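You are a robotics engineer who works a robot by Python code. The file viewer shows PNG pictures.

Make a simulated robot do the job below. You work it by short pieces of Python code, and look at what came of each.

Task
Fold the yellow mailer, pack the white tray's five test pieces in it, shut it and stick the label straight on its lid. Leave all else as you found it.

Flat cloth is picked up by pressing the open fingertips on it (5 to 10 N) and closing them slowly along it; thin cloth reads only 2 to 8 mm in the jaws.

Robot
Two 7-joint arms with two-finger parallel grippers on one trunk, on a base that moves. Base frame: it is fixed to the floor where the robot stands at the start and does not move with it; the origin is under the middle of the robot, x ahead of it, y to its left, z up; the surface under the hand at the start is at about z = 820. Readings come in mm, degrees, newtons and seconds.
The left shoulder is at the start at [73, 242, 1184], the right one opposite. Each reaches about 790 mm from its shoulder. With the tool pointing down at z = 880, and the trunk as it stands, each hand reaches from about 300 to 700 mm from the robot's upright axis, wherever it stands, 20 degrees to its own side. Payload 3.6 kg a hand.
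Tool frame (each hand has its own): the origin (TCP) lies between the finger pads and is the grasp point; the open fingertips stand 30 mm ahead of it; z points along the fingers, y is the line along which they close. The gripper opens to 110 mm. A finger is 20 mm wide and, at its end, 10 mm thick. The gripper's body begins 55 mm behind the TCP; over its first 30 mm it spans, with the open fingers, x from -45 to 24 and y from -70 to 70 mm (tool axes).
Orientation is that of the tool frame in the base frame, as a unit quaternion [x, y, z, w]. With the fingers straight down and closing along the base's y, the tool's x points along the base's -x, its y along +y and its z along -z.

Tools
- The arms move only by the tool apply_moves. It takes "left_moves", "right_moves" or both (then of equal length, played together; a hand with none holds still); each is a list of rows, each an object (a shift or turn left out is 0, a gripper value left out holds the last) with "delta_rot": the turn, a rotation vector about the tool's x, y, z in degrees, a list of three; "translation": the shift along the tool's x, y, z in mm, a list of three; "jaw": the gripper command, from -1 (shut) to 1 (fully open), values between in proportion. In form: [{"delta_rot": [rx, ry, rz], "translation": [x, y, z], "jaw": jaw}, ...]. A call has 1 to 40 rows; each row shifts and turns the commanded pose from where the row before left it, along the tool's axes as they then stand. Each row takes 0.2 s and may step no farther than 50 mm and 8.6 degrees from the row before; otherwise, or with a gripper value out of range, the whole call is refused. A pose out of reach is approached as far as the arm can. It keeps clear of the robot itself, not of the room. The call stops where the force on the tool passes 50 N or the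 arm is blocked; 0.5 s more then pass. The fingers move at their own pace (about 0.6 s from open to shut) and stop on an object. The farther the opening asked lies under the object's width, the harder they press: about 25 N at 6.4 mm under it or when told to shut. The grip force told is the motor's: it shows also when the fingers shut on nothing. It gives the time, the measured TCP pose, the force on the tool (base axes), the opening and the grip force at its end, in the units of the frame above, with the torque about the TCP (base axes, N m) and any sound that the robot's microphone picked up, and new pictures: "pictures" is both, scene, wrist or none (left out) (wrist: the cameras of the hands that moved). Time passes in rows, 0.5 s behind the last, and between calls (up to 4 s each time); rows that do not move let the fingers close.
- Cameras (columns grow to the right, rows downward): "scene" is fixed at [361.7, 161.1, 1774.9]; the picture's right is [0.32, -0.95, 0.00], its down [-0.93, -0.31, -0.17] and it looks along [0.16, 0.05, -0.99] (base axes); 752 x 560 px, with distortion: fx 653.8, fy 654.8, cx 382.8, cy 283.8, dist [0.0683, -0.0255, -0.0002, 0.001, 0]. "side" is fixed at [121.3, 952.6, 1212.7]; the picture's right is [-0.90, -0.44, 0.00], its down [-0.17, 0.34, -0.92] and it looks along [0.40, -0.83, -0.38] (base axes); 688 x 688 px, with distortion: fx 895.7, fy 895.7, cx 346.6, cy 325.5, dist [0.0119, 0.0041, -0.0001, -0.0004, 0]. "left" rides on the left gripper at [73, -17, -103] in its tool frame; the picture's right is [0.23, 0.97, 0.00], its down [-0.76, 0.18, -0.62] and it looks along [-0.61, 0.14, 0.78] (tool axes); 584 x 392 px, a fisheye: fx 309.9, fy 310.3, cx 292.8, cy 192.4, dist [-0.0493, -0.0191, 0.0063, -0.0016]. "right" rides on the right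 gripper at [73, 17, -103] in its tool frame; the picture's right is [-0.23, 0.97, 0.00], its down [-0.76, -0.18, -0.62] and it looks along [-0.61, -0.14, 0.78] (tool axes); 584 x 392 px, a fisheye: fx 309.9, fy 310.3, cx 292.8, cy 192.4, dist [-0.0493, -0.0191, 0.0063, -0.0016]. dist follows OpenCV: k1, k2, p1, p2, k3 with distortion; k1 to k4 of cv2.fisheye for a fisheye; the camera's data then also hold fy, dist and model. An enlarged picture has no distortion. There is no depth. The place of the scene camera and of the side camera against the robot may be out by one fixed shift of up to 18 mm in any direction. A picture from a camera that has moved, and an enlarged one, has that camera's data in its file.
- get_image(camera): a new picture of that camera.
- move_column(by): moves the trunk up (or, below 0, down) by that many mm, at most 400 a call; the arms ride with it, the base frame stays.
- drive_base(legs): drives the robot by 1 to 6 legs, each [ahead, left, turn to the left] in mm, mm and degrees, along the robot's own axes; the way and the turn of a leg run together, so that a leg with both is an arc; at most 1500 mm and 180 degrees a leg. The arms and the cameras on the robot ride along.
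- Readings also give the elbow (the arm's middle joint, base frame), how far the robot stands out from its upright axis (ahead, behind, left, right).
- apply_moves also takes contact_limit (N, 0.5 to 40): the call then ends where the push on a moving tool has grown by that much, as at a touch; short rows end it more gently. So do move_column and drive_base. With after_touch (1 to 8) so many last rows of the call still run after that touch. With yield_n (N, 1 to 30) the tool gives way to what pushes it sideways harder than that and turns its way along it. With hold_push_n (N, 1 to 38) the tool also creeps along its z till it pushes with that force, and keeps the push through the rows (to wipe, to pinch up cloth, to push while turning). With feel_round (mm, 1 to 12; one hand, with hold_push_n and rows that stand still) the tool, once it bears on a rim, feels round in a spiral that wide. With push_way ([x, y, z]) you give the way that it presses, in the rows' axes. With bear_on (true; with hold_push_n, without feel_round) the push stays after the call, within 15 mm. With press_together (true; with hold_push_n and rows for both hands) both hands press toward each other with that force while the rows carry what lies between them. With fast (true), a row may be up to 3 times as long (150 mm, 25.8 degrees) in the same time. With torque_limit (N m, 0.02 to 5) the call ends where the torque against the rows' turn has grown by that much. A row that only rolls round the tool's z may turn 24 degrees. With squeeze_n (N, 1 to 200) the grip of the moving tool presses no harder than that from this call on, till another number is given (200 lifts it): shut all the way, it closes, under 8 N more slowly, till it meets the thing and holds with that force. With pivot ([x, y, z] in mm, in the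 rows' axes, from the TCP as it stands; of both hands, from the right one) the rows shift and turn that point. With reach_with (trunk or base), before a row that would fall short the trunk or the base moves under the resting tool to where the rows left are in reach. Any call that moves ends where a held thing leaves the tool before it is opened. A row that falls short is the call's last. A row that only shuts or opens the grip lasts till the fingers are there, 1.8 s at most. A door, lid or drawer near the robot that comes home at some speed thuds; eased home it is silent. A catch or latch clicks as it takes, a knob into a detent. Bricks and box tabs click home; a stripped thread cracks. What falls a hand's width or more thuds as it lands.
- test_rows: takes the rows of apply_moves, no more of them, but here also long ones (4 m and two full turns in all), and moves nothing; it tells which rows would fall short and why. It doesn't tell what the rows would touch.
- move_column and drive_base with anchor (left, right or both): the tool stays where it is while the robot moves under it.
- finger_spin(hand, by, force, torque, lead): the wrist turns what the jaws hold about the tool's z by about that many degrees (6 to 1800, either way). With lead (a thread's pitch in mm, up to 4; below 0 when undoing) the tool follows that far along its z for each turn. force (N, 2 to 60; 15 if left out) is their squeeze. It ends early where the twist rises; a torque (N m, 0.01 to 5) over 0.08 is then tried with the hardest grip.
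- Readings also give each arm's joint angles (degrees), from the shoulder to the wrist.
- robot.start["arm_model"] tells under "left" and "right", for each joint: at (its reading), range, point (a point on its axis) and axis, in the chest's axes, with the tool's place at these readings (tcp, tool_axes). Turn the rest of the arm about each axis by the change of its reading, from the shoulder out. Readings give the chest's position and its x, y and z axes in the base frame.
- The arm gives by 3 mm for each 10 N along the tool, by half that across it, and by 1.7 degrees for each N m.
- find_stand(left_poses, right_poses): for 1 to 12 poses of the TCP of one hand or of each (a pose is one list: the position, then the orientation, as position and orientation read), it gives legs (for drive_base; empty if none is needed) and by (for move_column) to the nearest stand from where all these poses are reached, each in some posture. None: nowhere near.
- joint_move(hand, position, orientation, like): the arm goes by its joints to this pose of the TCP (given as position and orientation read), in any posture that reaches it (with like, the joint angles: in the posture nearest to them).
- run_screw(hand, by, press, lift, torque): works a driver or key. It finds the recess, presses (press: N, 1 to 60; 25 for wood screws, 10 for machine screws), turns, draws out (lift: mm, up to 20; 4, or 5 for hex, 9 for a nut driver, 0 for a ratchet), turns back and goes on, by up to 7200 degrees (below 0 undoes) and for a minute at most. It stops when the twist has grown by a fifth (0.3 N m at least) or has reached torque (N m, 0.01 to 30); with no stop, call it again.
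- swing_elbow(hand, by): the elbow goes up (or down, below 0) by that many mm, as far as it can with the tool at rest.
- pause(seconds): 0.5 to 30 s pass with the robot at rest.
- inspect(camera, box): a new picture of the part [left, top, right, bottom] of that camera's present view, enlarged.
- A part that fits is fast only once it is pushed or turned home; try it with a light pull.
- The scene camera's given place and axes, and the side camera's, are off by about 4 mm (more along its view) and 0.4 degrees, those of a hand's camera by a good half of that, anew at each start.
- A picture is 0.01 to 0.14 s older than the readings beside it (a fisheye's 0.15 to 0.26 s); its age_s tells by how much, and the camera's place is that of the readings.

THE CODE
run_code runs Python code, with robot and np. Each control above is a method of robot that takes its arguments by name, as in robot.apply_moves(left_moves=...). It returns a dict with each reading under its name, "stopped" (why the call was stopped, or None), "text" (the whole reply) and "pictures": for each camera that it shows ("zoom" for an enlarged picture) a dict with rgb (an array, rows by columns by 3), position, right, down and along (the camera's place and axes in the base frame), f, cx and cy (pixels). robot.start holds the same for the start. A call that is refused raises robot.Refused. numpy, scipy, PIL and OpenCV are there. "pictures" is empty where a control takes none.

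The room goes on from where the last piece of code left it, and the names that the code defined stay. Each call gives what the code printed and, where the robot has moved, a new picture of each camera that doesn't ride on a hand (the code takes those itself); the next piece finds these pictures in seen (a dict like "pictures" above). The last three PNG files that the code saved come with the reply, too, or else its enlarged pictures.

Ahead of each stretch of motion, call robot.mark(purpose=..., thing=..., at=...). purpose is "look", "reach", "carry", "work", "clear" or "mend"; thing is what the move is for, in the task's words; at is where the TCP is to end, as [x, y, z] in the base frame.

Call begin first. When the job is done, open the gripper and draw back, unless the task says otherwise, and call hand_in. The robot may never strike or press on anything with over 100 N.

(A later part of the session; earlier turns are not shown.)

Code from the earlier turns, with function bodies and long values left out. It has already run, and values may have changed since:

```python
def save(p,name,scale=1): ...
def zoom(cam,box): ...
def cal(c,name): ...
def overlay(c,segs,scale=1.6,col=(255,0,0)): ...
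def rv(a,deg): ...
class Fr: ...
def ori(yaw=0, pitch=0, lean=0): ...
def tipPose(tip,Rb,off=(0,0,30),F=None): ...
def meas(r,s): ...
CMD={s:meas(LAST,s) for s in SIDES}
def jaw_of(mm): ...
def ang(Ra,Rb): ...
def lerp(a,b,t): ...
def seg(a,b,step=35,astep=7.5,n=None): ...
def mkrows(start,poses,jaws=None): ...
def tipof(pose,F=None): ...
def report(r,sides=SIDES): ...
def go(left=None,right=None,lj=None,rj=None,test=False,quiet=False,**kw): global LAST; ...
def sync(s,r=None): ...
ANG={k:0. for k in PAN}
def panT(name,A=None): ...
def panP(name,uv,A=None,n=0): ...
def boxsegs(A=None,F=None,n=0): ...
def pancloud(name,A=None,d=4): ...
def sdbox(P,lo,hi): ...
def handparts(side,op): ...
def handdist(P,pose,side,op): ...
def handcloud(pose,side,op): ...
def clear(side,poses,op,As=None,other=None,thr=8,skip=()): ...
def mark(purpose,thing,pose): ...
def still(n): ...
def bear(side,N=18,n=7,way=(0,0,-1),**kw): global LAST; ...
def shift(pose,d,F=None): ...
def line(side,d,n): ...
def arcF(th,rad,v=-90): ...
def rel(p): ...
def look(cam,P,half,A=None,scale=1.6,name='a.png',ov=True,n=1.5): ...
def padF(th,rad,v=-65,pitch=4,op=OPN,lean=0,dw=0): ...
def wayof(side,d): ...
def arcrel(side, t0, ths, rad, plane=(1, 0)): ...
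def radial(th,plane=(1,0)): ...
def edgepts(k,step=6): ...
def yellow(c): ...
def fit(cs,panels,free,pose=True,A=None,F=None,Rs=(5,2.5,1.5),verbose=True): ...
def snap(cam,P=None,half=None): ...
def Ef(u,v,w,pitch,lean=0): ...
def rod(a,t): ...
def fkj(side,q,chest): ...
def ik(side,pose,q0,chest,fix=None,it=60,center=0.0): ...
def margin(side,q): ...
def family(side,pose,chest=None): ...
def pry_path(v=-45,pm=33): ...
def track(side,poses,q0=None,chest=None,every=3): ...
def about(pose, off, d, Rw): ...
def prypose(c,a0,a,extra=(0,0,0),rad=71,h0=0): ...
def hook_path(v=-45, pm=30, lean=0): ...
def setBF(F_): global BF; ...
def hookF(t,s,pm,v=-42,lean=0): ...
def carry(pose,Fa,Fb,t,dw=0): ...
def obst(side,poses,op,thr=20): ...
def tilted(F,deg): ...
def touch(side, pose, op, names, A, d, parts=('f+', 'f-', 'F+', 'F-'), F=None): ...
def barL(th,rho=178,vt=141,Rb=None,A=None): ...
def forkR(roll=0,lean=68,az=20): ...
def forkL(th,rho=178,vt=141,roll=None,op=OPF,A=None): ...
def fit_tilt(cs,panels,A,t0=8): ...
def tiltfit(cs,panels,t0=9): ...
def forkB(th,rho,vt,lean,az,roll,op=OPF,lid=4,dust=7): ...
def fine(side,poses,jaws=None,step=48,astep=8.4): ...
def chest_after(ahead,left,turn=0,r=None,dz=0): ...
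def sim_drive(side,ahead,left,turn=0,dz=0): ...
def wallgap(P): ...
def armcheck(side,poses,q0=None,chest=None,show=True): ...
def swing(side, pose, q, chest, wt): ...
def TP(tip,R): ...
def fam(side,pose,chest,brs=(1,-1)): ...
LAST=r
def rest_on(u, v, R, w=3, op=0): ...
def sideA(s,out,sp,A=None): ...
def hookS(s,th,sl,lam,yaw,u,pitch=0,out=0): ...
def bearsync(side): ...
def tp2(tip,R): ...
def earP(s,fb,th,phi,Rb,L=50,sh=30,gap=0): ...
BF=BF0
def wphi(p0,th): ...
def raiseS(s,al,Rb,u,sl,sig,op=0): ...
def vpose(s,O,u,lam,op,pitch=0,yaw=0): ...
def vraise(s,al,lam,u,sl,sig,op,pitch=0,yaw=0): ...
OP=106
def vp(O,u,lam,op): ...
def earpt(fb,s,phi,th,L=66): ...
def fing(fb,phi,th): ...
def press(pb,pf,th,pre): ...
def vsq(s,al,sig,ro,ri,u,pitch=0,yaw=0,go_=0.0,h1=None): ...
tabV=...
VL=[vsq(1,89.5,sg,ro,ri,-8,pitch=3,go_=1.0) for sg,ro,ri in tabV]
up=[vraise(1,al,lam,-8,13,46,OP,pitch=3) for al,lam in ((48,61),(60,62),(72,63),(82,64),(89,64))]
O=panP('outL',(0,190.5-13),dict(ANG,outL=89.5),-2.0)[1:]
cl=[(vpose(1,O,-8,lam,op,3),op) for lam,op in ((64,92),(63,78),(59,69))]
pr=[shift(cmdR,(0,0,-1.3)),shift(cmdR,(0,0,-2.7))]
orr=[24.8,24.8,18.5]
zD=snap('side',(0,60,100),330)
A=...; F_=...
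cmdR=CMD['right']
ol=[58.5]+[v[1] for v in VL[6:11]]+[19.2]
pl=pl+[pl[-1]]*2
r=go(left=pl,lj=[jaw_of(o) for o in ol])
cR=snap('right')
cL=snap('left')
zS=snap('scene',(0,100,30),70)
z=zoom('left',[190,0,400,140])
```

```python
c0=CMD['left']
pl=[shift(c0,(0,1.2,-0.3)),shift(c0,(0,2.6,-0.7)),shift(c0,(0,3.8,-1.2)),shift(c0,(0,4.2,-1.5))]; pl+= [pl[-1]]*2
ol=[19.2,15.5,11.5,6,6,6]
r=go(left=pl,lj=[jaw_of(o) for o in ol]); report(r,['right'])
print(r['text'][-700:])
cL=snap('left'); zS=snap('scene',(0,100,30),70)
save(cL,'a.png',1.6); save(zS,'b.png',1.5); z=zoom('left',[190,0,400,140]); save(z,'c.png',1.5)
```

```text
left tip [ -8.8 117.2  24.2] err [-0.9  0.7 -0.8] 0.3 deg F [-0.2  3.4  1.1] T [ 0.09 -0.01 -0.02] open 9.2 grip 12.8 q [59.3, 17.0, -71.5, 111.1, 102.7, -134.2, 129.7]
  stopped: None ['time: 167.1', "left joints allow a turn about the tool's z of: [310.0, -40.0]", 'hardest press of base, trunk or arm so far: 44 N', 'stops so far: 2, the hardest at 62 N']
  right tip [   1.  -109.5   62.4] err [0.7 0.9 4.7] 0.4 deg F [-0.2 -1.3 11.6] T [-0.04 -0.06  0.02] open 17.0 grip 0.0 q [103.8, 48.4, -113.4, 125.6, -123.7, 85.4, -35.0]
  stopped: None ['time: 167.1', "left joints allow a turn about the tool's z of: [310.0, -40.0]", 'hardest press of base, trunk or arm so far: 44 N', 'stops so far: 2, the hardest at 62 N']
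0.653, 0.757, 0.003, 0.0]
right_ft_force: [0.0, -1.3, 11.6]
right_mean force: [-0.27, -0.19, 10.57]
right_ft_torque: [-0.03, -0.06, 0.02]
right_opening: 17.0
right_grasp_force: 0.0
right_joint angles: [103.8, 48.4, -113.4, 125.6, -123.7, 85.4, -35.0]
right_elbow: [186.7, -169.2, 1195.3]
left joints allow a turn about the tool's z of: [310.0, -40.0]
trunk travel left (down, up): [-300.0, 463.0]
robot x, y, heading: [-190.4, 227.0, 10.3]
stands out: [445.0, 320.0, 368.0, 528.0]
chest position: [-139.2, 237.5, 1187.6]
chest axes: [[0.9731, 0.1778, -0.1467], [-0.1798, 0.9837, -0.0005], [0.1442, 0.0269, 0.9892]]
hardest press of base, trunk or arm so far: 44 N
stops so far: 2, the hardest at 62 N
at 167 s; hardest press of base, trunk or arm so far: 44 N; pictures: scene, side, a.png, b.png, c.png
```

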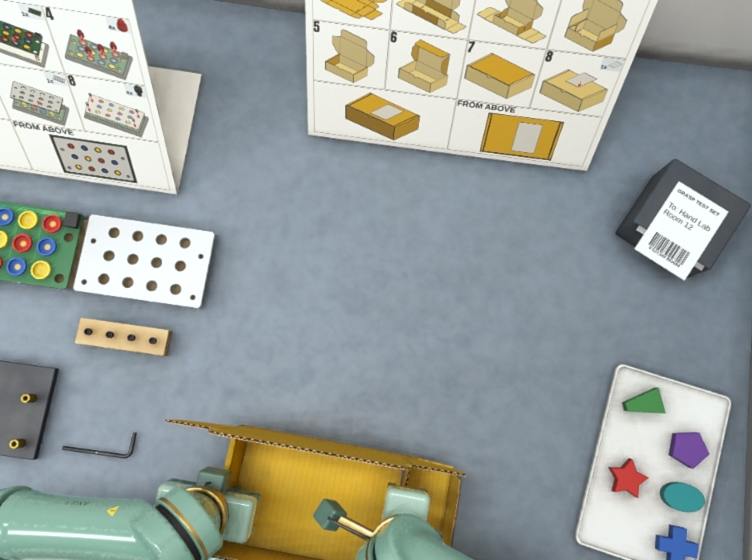

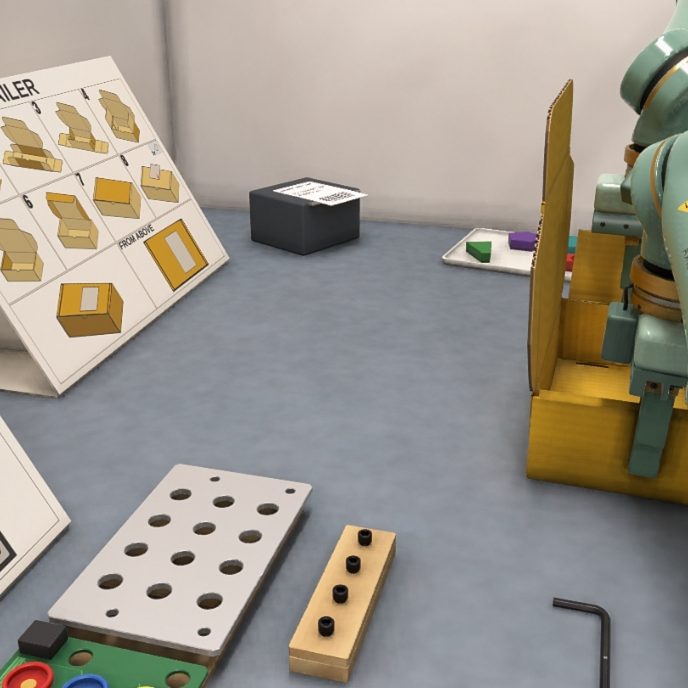

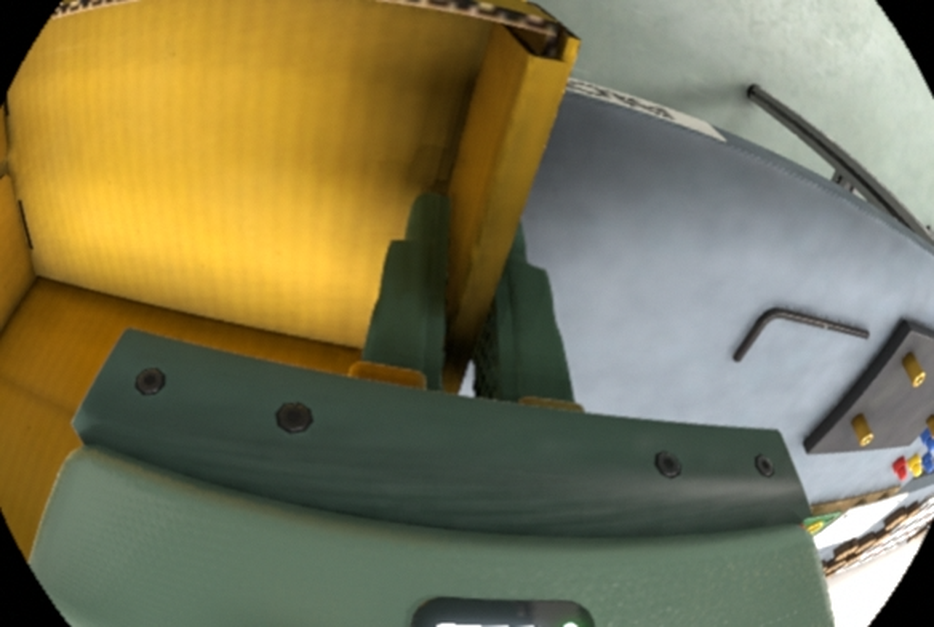

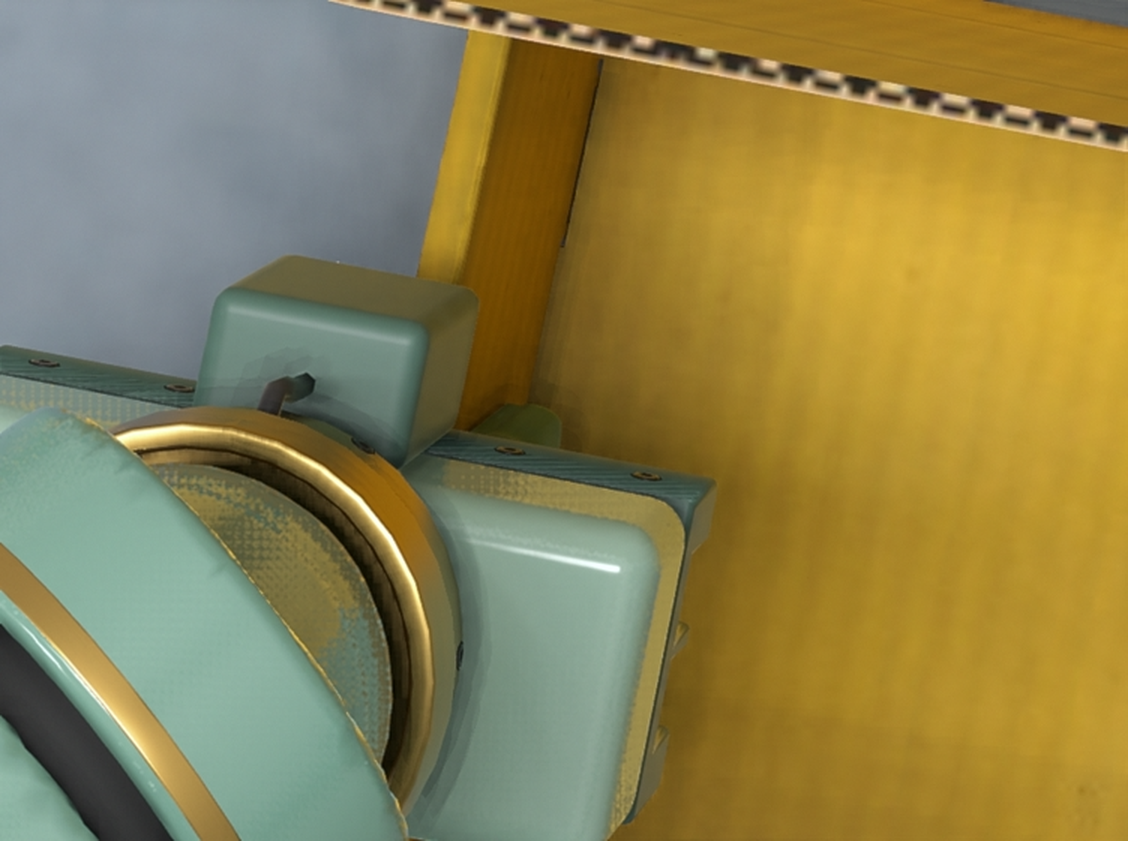

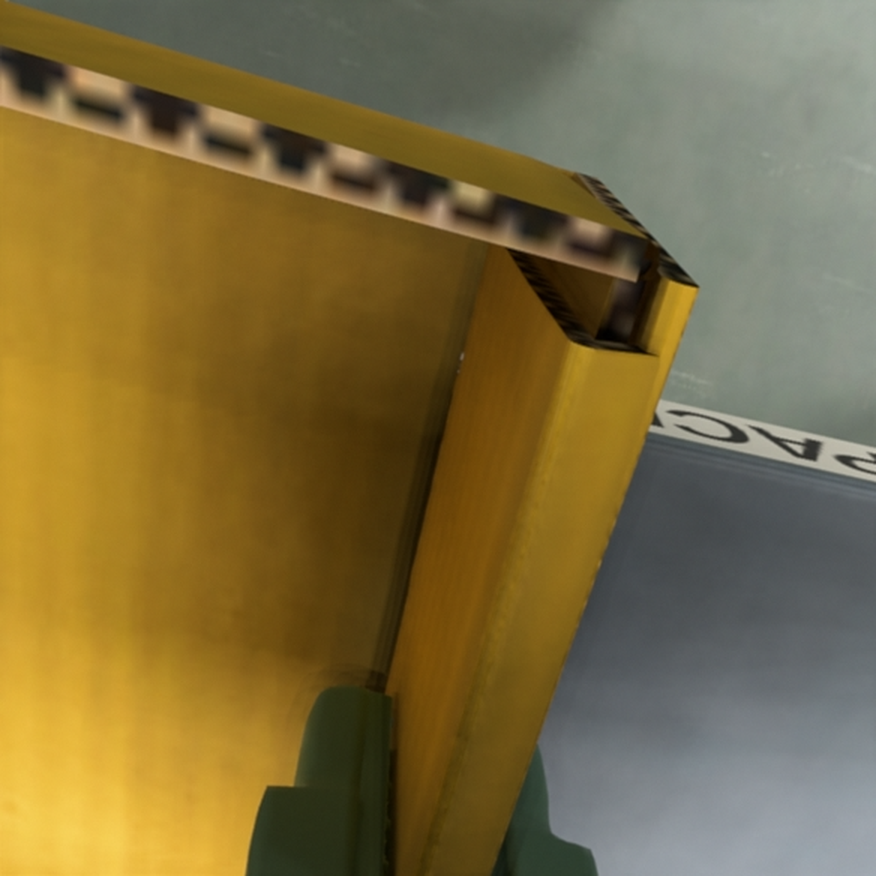

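```python
print(r['text']); print([k for k in r.keys()])
zS=snap('scene',(45,108,3),22); save(zS,'a.png',1.3)
z=zoom('left',[250,20,340,80]); save(z,'b.png',1.5)
```

```text
time: 167.1
left_position: [181.8, 326.9, 874.2]
left_orientation: [-0.073, 0.997, -0.001, 0.027]
left_ft_force: [-0.7, 3.3, 1.1]
left_mean force: [-0.57, 2.18, 0.96]
left_ft_torque: [0.09, 0.0, -0.02]
left_opening: 9.2
left_grasp_force: 12.8
left_joint angles: [59.3, 17.0, -71.5, 111.1, 102.7, -134.2, 129.7]
left_elbow: [66.3, 586.8, 998.3]
right_position: [225.2, 103.8, 912.4]
right_orientation: [0.653, 0.757, 0.003, 0.0]
right_ft_force: [0.0, -1.3, 11.6]
right_mean force: [-0.27, -0.19, 10.57]
right_ft_torque: [-0.03, -0.06, 0.02]
right_opening: 17.0
right_grasp_force: 0.0
right_joint angles: [103.8, 48.4, -113.4, 125.6, -123.7, 85.4, -35.0]
right_elbow: [186.7, -169.2, 1195.3]
left joints allow a turn about the tool's z of: [310.0, -40.0]
trunk travel left (down, up): [-300.0, 463.0]
robot x, y, heading: [-190.4, 227.0, 10.3]
stands out: [445.0, 320.0, 368.0, 528.0]
chest position: [-139.2, 237.5, 1187.6]
chest axes: [[0.9731, 0.1778, -0.1467], [-0.1798, 0.9837, -0.0005], [0.1442, 0.0269, 0.9892]]
hardest press of base, trunk or arm so far: 44 N
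stops so far: 2, the hardest at 62 N
['stopped', 'text', 'time', 'left_position', 'left_orientation', 'left_ft_force', 'left_mean force', 'left_ft_torque', 'left_opening', 'left_grasp_force', 'left_joint angles', 'left_elbow', 'right_position', 'right_orientation', 'right_ft_force', 'right_mean force', 'right_ft_torque', 'right_opening', 'right_grasp_force', 'right_joint angles', 'right_elbow', "left joints allow a turn about the tool's z of", 'trunk travel left (down, up)', 'robot x, y, heading', 'stands out', 'chest position', 'chest axes', 'hardest press of base, trunk or arm so far', 'stops so far', 'pictures']
at 167 s; hardest press of base, trunk or arm so far: 44 N; pictures: a.png, b.png
```

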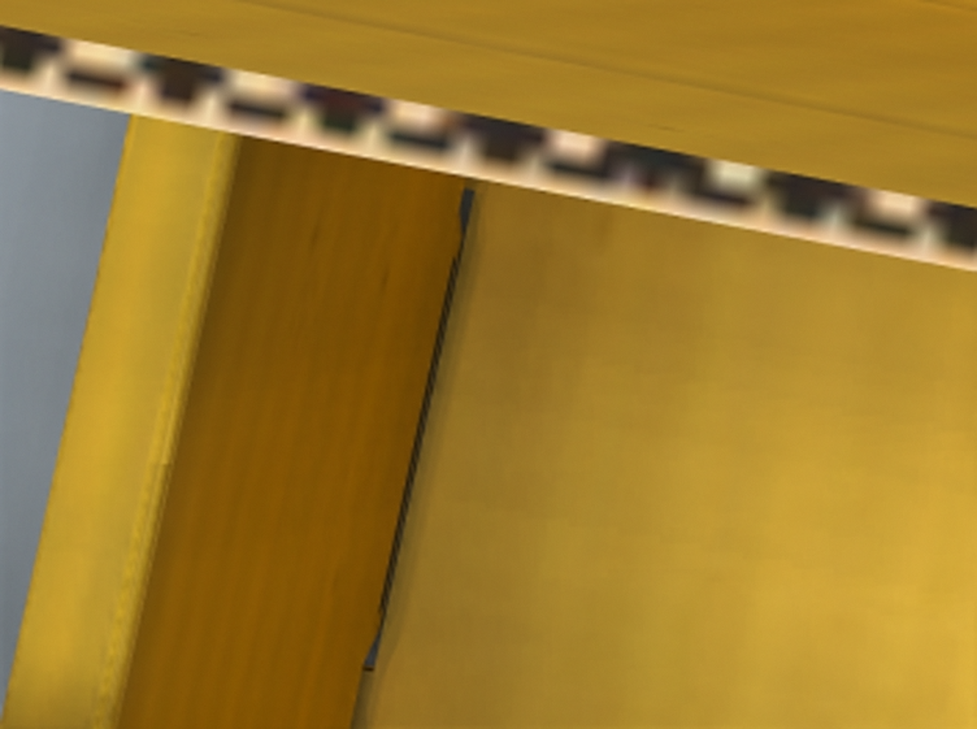

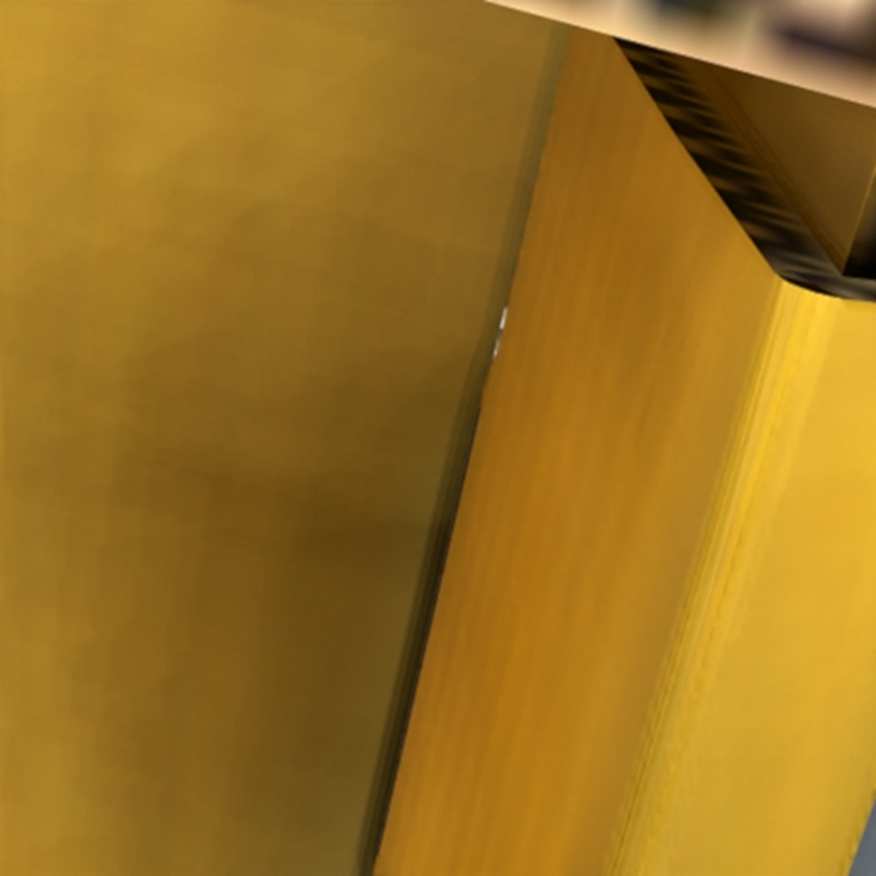

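```python
c0=CMD['left']
pl=[shift(c0,(0,0.4*min(1,k/2),-2.0*k)) for k in range(1,6)]; pl+=[pl[-1]]*2
r=go(left=pl,contact_limit=30); report(r,['right'])
print([l for l in r['text'].split('\n') if 'sound' in l.lower() or 'click' in l.lower() or 'mean' in l])
zS=snap('scene',(45,108,3),22); save(zS,'a.png',1.1)
z=zoom('left',[190,0,400,140]); save(z,'b.png',1.3)
```

```text
left tip [ -7.4 115.5  20. ] err [ 0.5 -1.6  5. ] 0.6 deg F [ 0.4  2.5 14.1] T [ 0.27 -0.01  0.03] open 8.9 grip 12.6 q [58.5, 16.9, -71.6, 110.6, 101.2, -133.7, 128.8]
  stopped: None ['time: 169.1', "left joints allow a turn about the tool's z of: [310.0, -40.0]", 'hardest press of base, trunk or arm so far: 44 N', 'stops so far: 2, the hardest at 62 N']
  right tip [   0.9 -109.6   62.3] err [0.5 0.8 4.6] 0.5 deg F [0.  0.  9.5] T [ 0.01 -0.06  0.  ] open 17.0 grip 0.0 q [103.8, 48.4, -113.4, 125.5, -123.7, 85.4, -34.9]
  stopped: None ['time: 169.1', "left joints allow a turn about the tool's z of: [310.0, -40.0]", 'hardest press of base, trunk or arm so far: 44 N', 'stops so far: 2, the hardest at 62 N']
['left_mean force: [-0.8, 2.97, 15.22]', 'right_mean force: [0.4, 0.44, 10.16]']
at 169 s; hardest press of base, trunk or arm so far: 44 N; pictures: scene, side, a.png, b.png
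```

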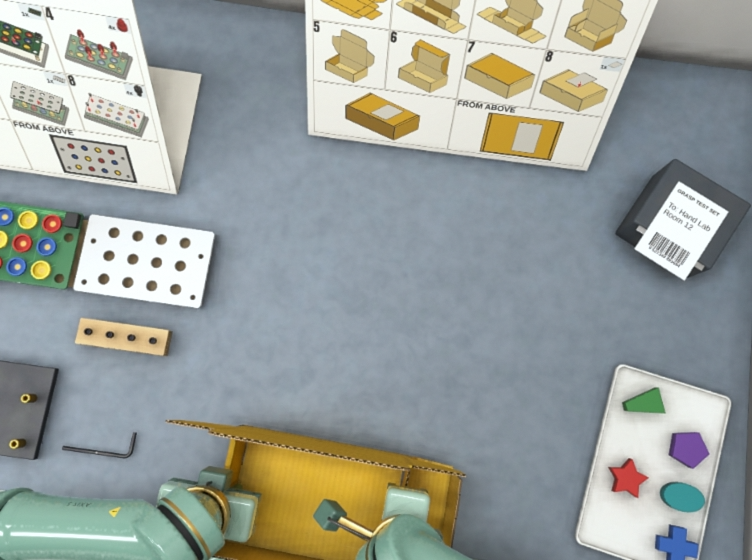

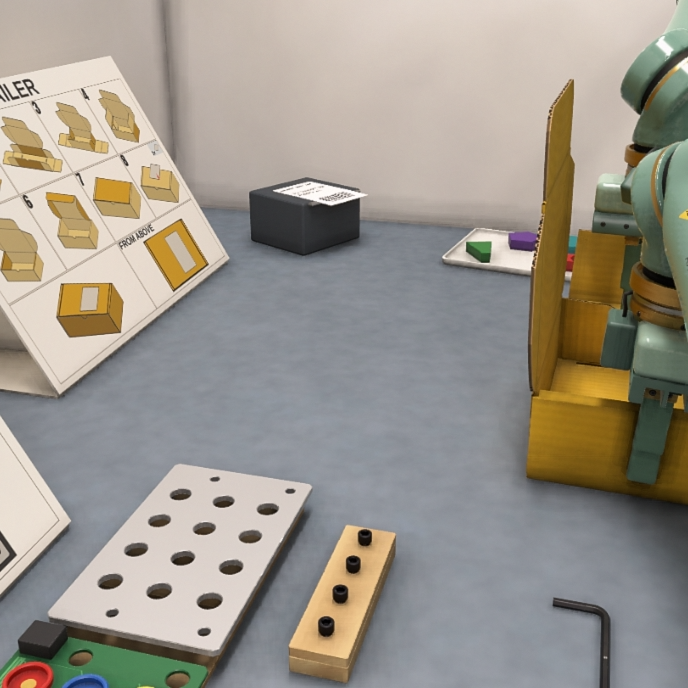

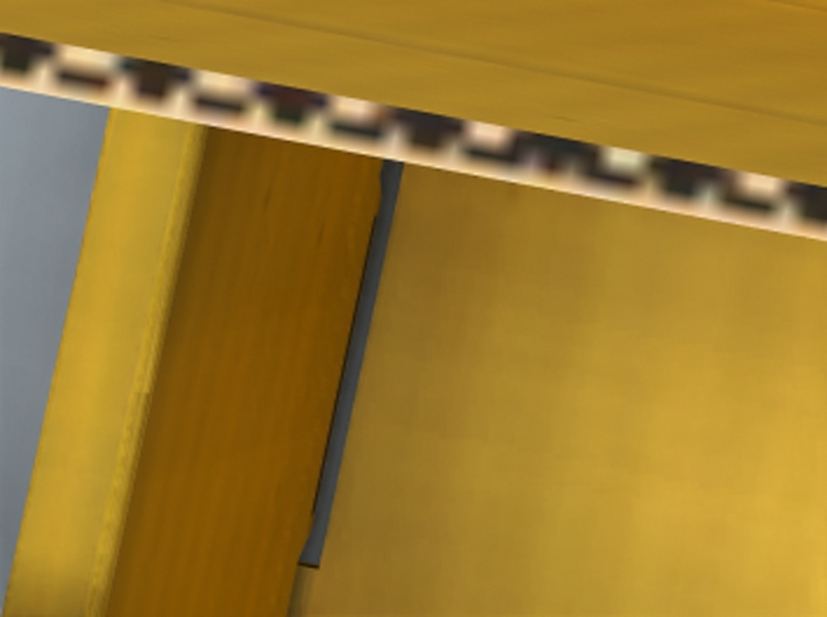

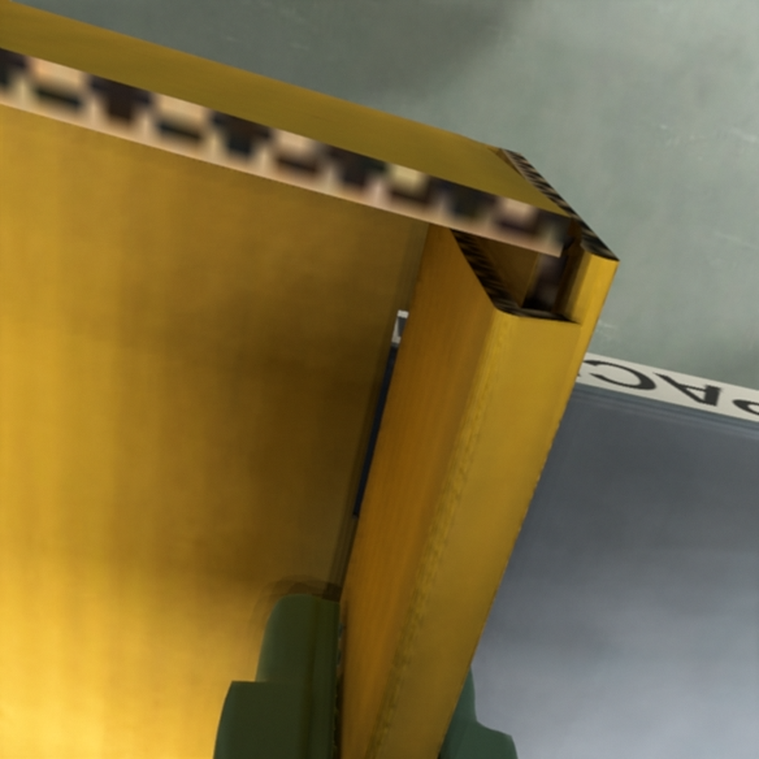

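```python
zD=snap('side',(60,116,68),30)
A=dict(ANG,outL=90,spL=90,inL=90,earBL=90,earFL=90,back=87.7)
overlay(zD,boxsegs(A,n=-1.5),1.4).save('a.png'); save(zD,'b.png',1.4)
z=cal(zoom('left',[310,0,400,60]),'left'); overlay(z,boxsegs(A,n=-1.5),1.5).save('c.png')
```

```text
at 169 s; hardest press of base, trunk or arm so far: 44 N; pictures: a.png, b.png, c.png
```

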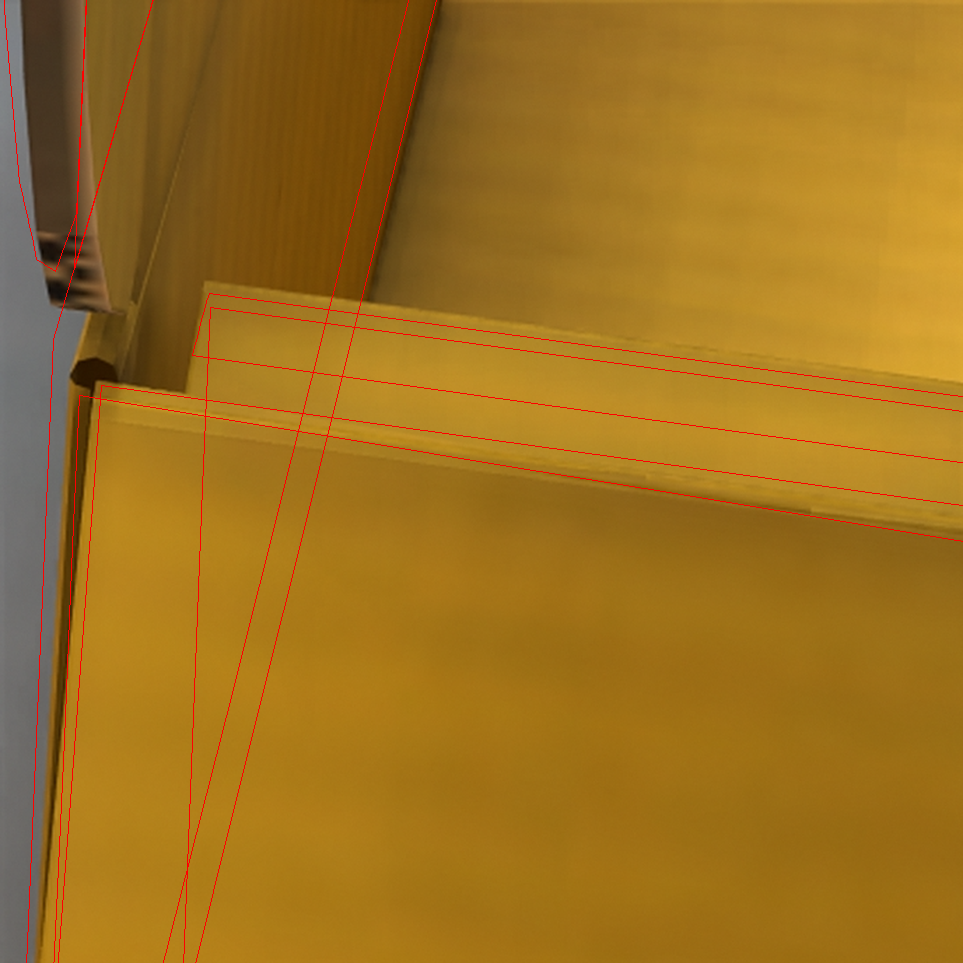

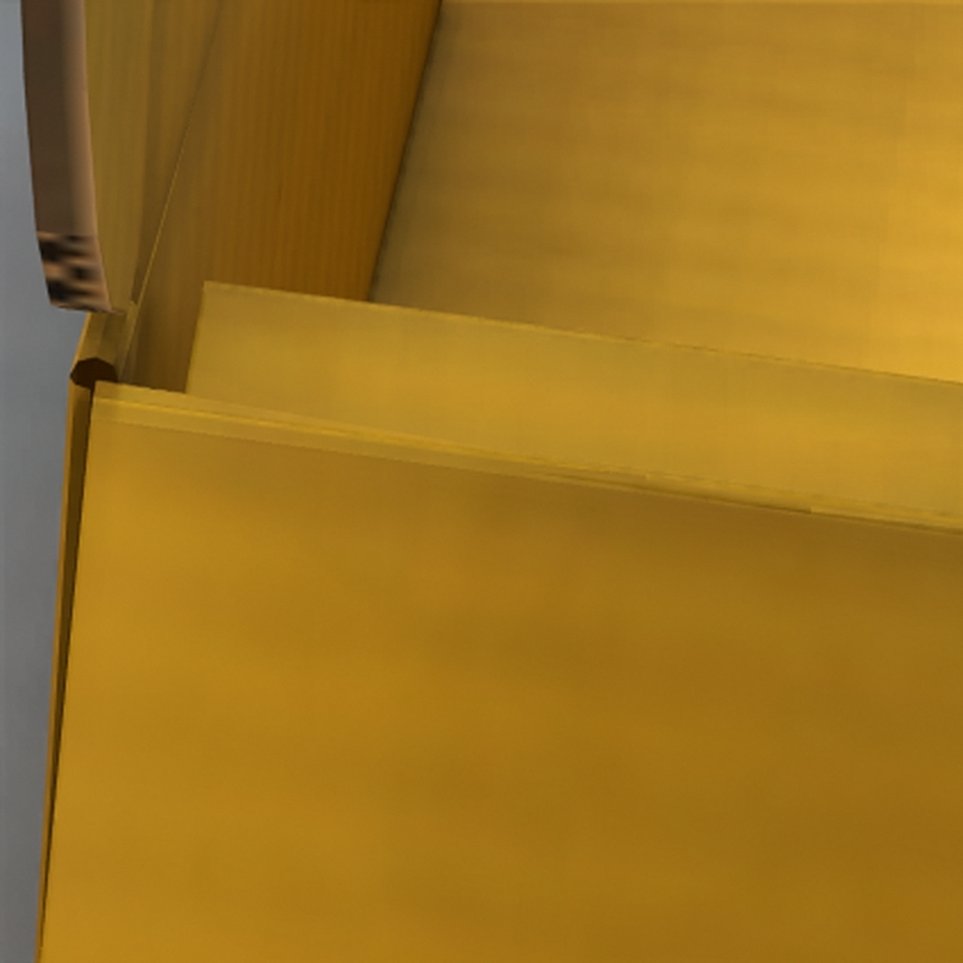

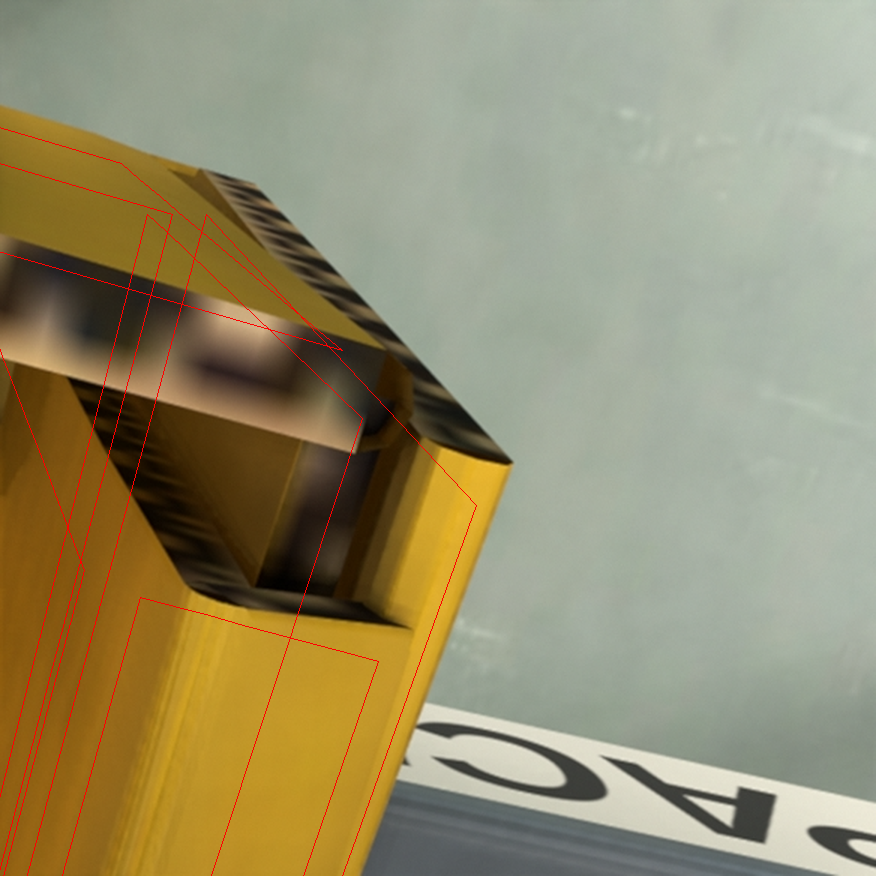

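```python
ANG.update(outL=90,spL=68,inL=110,earBL=90,earFL=90,back=87.7,front=88)
def palm(s,urail,wrail,p,v=115.6,yaw=0,lam=0):
    Rb=rv([0,1,0],-p)@ori(yaw=yaw,lean=s*lam)
    return tipPose((urail,s*v,wrail),Rb,off=(24 if abs(yaw)<90 else -24,0,-55))
c0=CMD['left']; m0=meas(LAST,'left'); print(tipof(c0),tipof(m0))
P30=palm(1,-36,80.5,30,v=116.0)
pl=[shift(c0,(0,-1.0,5.5))]; pl+=seg(pl[0],P30,n=4)
print([tipof(p).round(1) for p in pl])
clear('left',pl+[shift(P30,(0,0,-6.2))],11.5,other=(CMD['right'],17),thr=10,skip=('earFL','earBL')); armcheck('left',pl)
go(left=pl+[shift(P30,(0,0,-13))],test=True);
```

```text
[ -8.00438443 116.80036554  15.08365993] [ -7.42613835 115.49374838  20.0472809 ]
[array([ -8. , 115.8,  20.6]), array([  1. , 115.8,  19.6]), array([  9.9, 115.9,  18.9]), array([ 18.7, 116. ,  18.7]), array([ 27.3, 116. ,  18.9])]
clear left {('outL', 'f+'): (1.1, 0), ('outL', 'f-'): (7.2, 0), ('outL', 'F+'): (1.2, 4), ('outL', 'F-'): (7.0, 0), ('spL', 'F+'): (1.2, 4), ('spL', 'F-'): (0.5, 0), ('inL', 'f+'): (8.9, 4), ('inL', 'f-'): (-1.5, 5), ('inL', 'F+'): (7.7, 4), ('inL', 'F-'): (-0.8, 5), 'hand': (74.9, 0), ('outL', 'body'): (-0.1, 5), ('spL', 'body'): (-1.9, 5), ('inL', 'body'): (-1.9, 5), ('base', 'f+'): (5.3, 5), ('base', 'f-'): (4.7, 5), 'table': (7.7, 5)}
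arm left  table gap 104 joint margin 25 err 0.000 end q [  57.   19.  -81.  119.   66. -125.  128.] elbow TF [-228.  471.  166.]
test 6 rows: every row is in reach
at 169 s; hardest press of base, trunk or arm so far: 44 N; pictures: scene, side
```

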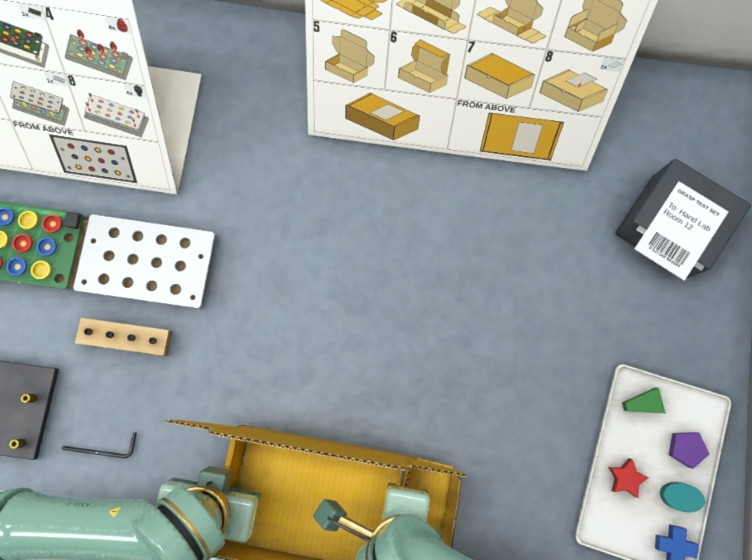

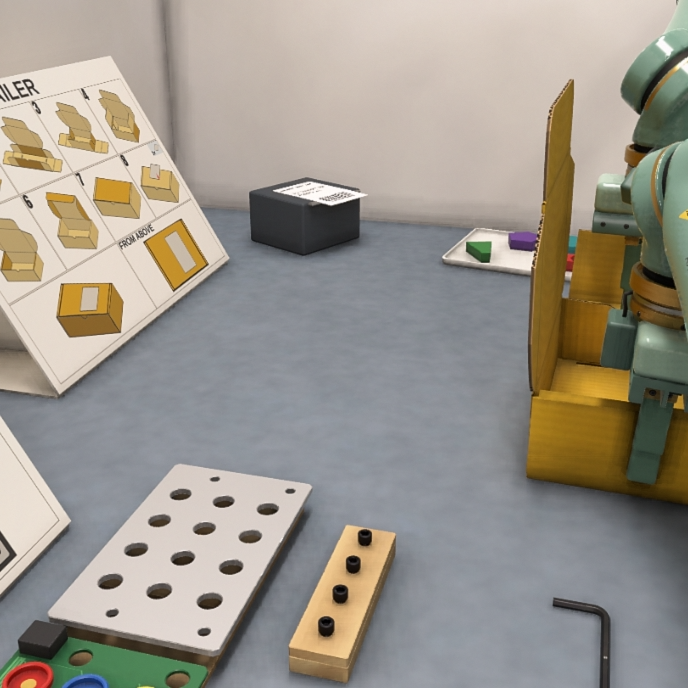

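```python
mark('work','left side wall of the yellow mailer',shift(P30,(0,0,-6)))
r=go(left=pl,lj=jaw_of(11.8))
def sounds(r): return [l for l in r['text'].split('\n') if any(w in l.lower() for w in ('sound','click','thud','crack','heard'))]
print(sounds(r))
if not r['stopped']:
    w=CMD['left'][1].T@np.array([0,0,-1.])
    r=robot.apply_moves(left_moves=still(6),hold_push_n=20,push_way=[float(x) for x in w]); LAST=r
    report(r); print(sounds(r))
zS=snap('scene',(45,108,3),22); save(zS,'a.png',1.1)
zD=snap('side',(60,116,68),30); save(zD,'b.png',1.2); zD2=snap('side',(0,116,60),110); save(zD2,'c.png',1.2)
```

```text
left tip [ 25.9 114.1  19. ] err [-1.1 -1.6  0.2] 0.8 deg F [-2.3  0.6  2. ] T [-0.2   0.22 -0.32] open 13.2 grip 5.5 q [51.5, 18.4, -76.0, 119.8, 64.5, -128.7, 125.0]
  stopped: None ['time: 170.6', "left joints allow a turn about the tool's z of: [330.0, -90.0]", 'hardest press of base, trunk or arm so far: 44 N', 'stops so far: 2, the hardest at 62 N']
[]
  left tip [ 26.9 113.3  12.4] err [-0.1 -2.5 -6.4] 0.8 deg F [-2.4  2.4 18.8] T [-0.1   0.63 -0.11] open 12.7 grip 4.2 q [51.1, 18.5, -76.4, 118.6, 63.0, -126.9, 123.8]
  right tip [   1.3 -108.2   62.7] err [0.8 2.2 5. ] 0.6 deg F [ 3.2 -0.5 11. ] T [-0.04 -0.06  0.  ] open 17.4 grip 0.1 q [103.9, 48.4, -113.4, 125.6, -123.8, 85.4, -34.8]
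  stopped: None ['time: 172.1', "left joints allow a turn about the tool's z of: [330.0, -90.0]", 'hardest press of base, trunk or arm so far: 44 N', 'stops so far: 2, the hardest at 62 N']
[]
at 172 s; hardest press of base, trunk or arm so far: 44 N; pictures: scene, side, a.png, b.png, c.png
```

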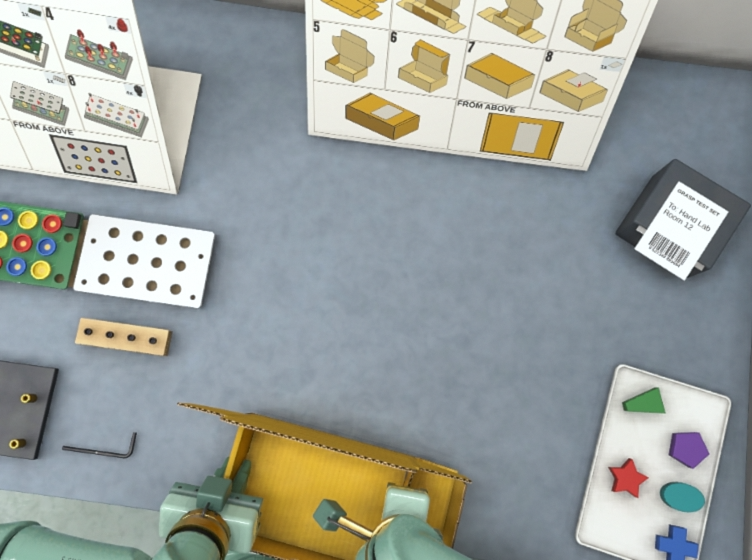

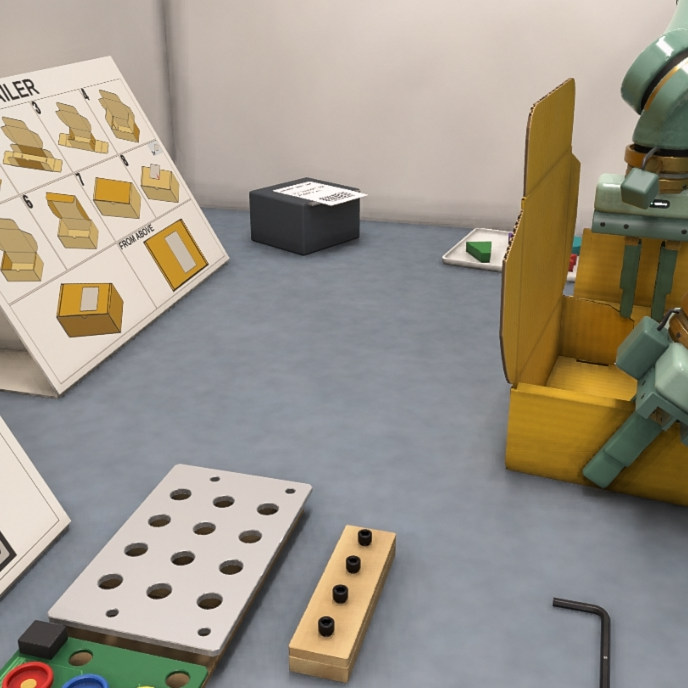

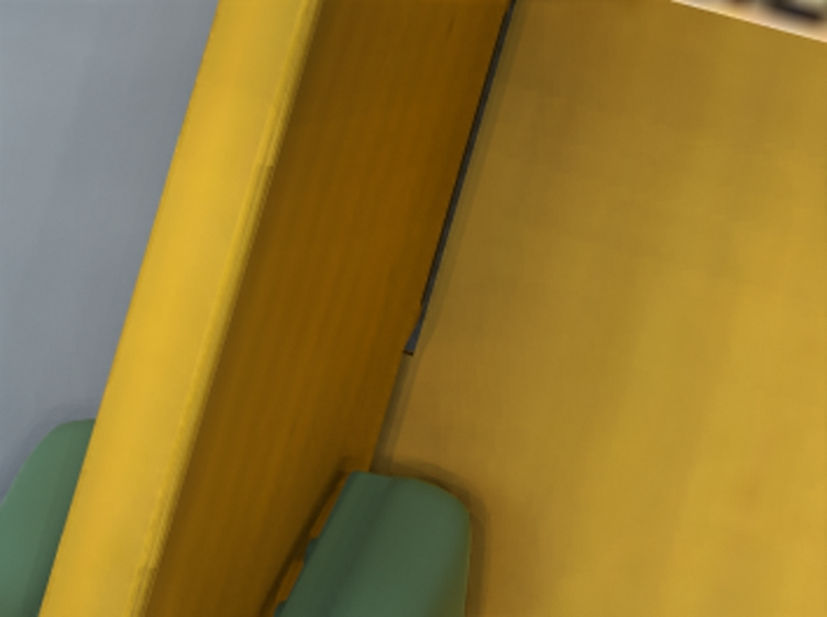

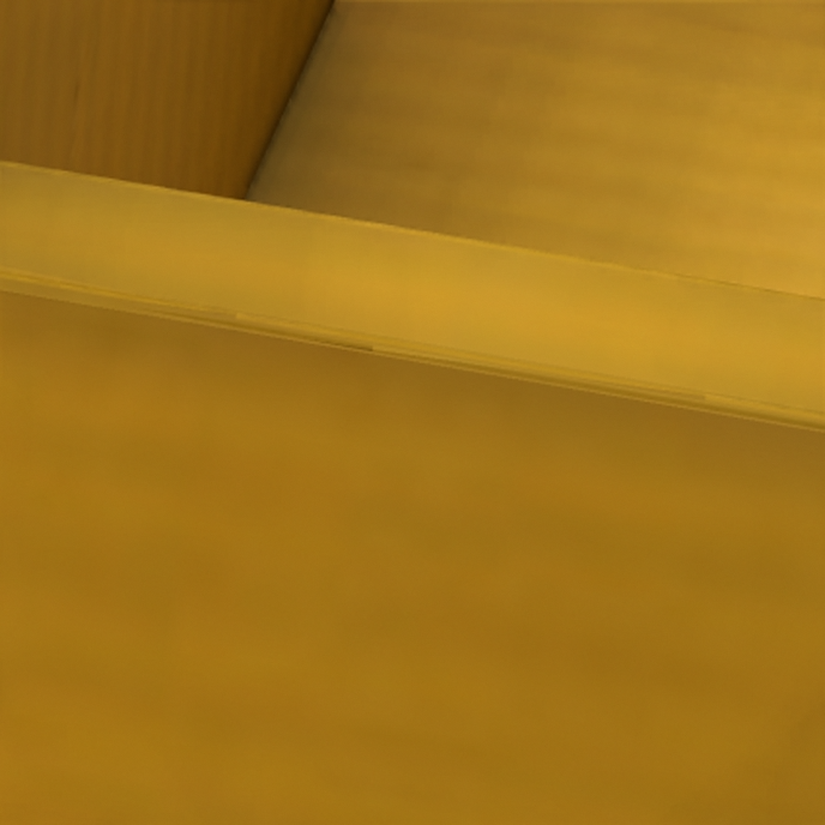

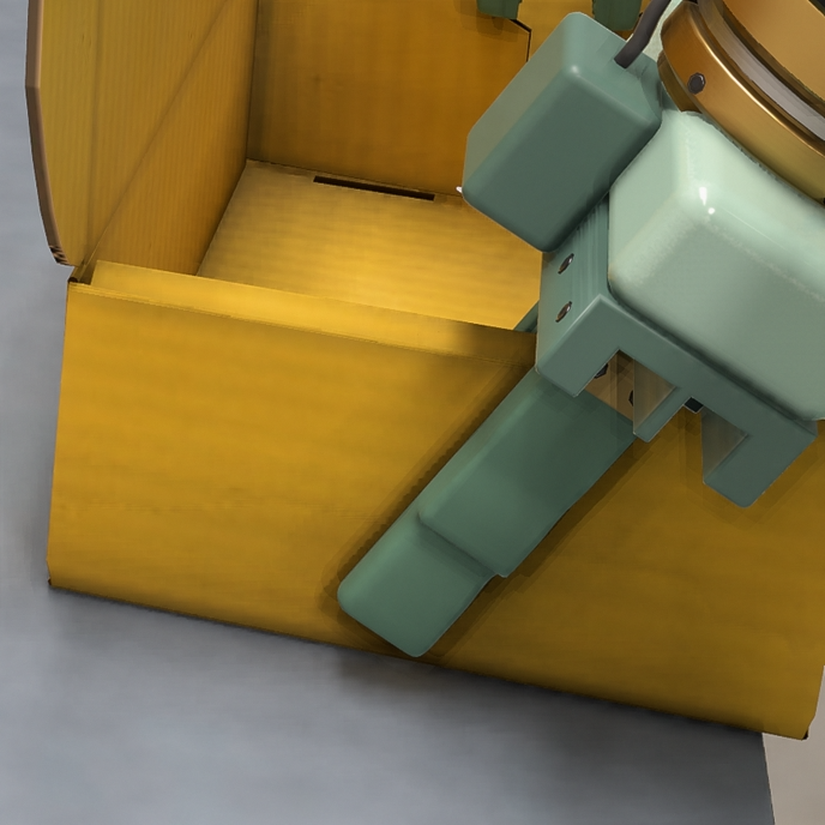

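```python
Fg=Fr(BF.P((10,-1,0)),BF.yaw-5)
cR=snap('right'); cL=snap('left'); zS=snap('scene',(10,0,60),150); zD=snap('side',(0,60,100),330)
F_,A=fit([zS,zD,cR],['outL','inR','outR','tuck','dustR','dustL','earBR','earFR','front'],['back','front','earBR','earFR','lid'],A=ANG,F=Fg,Rs=(8,5,2.5,1.5))
cmdL=LAST; setBF(F_); ANG.update({k:float(A[k]) for k in ('back','front','earBR','earFR','lid')})
m=meas(LAST,'left'); print('left tip',tipof(m).round(1),'rail',BF.inv(m[0]+m[1]@np.array([24,0,-55.])).round(1),'axes',(BF.R.T@m[1]).round(3))
m=meas(LAST,'right'); print('right tip',tipof(m).round(1))
overlay(zS,boxsegs(ANG,n=-1.5),1.5).save('a.png')
zD=snap('side',(60,116,68),30); overlay(zD,boxsegs(dict(ANG,spL=90,inL=90),n=-1.5),1.4).save('b.png')
save(cL,'c.png',1.6)
```

```text
fit n {'outL': 23, 'inR': 21, 'outR': 24, 'tuck': 80, 'dustR': 48, 'dustL': 54, 'earBR': 19, 'earFR': 12, 'front': 19} med 0.31 d [0.17 0.44 0.64] {'back': np.float64(89.2), 'front': np.float64(88.0), 'earBR': np.float64(96.8), 'earFR': np.float64(95.1), 'lid': np.float64(-0.8)} yaw 3.78
box in table frame [-129.    64.4    0. ] 3.81
left tip [  8.1 115.2  12.4] rail [-54.4 111.2  74.7] axes [[-0.869 -0.072  0.489]
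 [-0.067  0.997  0.029]
 [-0.49  -0.007 -0.872]]
right tip [  -0.8 -107.6   62.7]
at 172 s; hardest press of base, trunk or arm so far: 44 N; pictures: a.png, b.png, c.png
```

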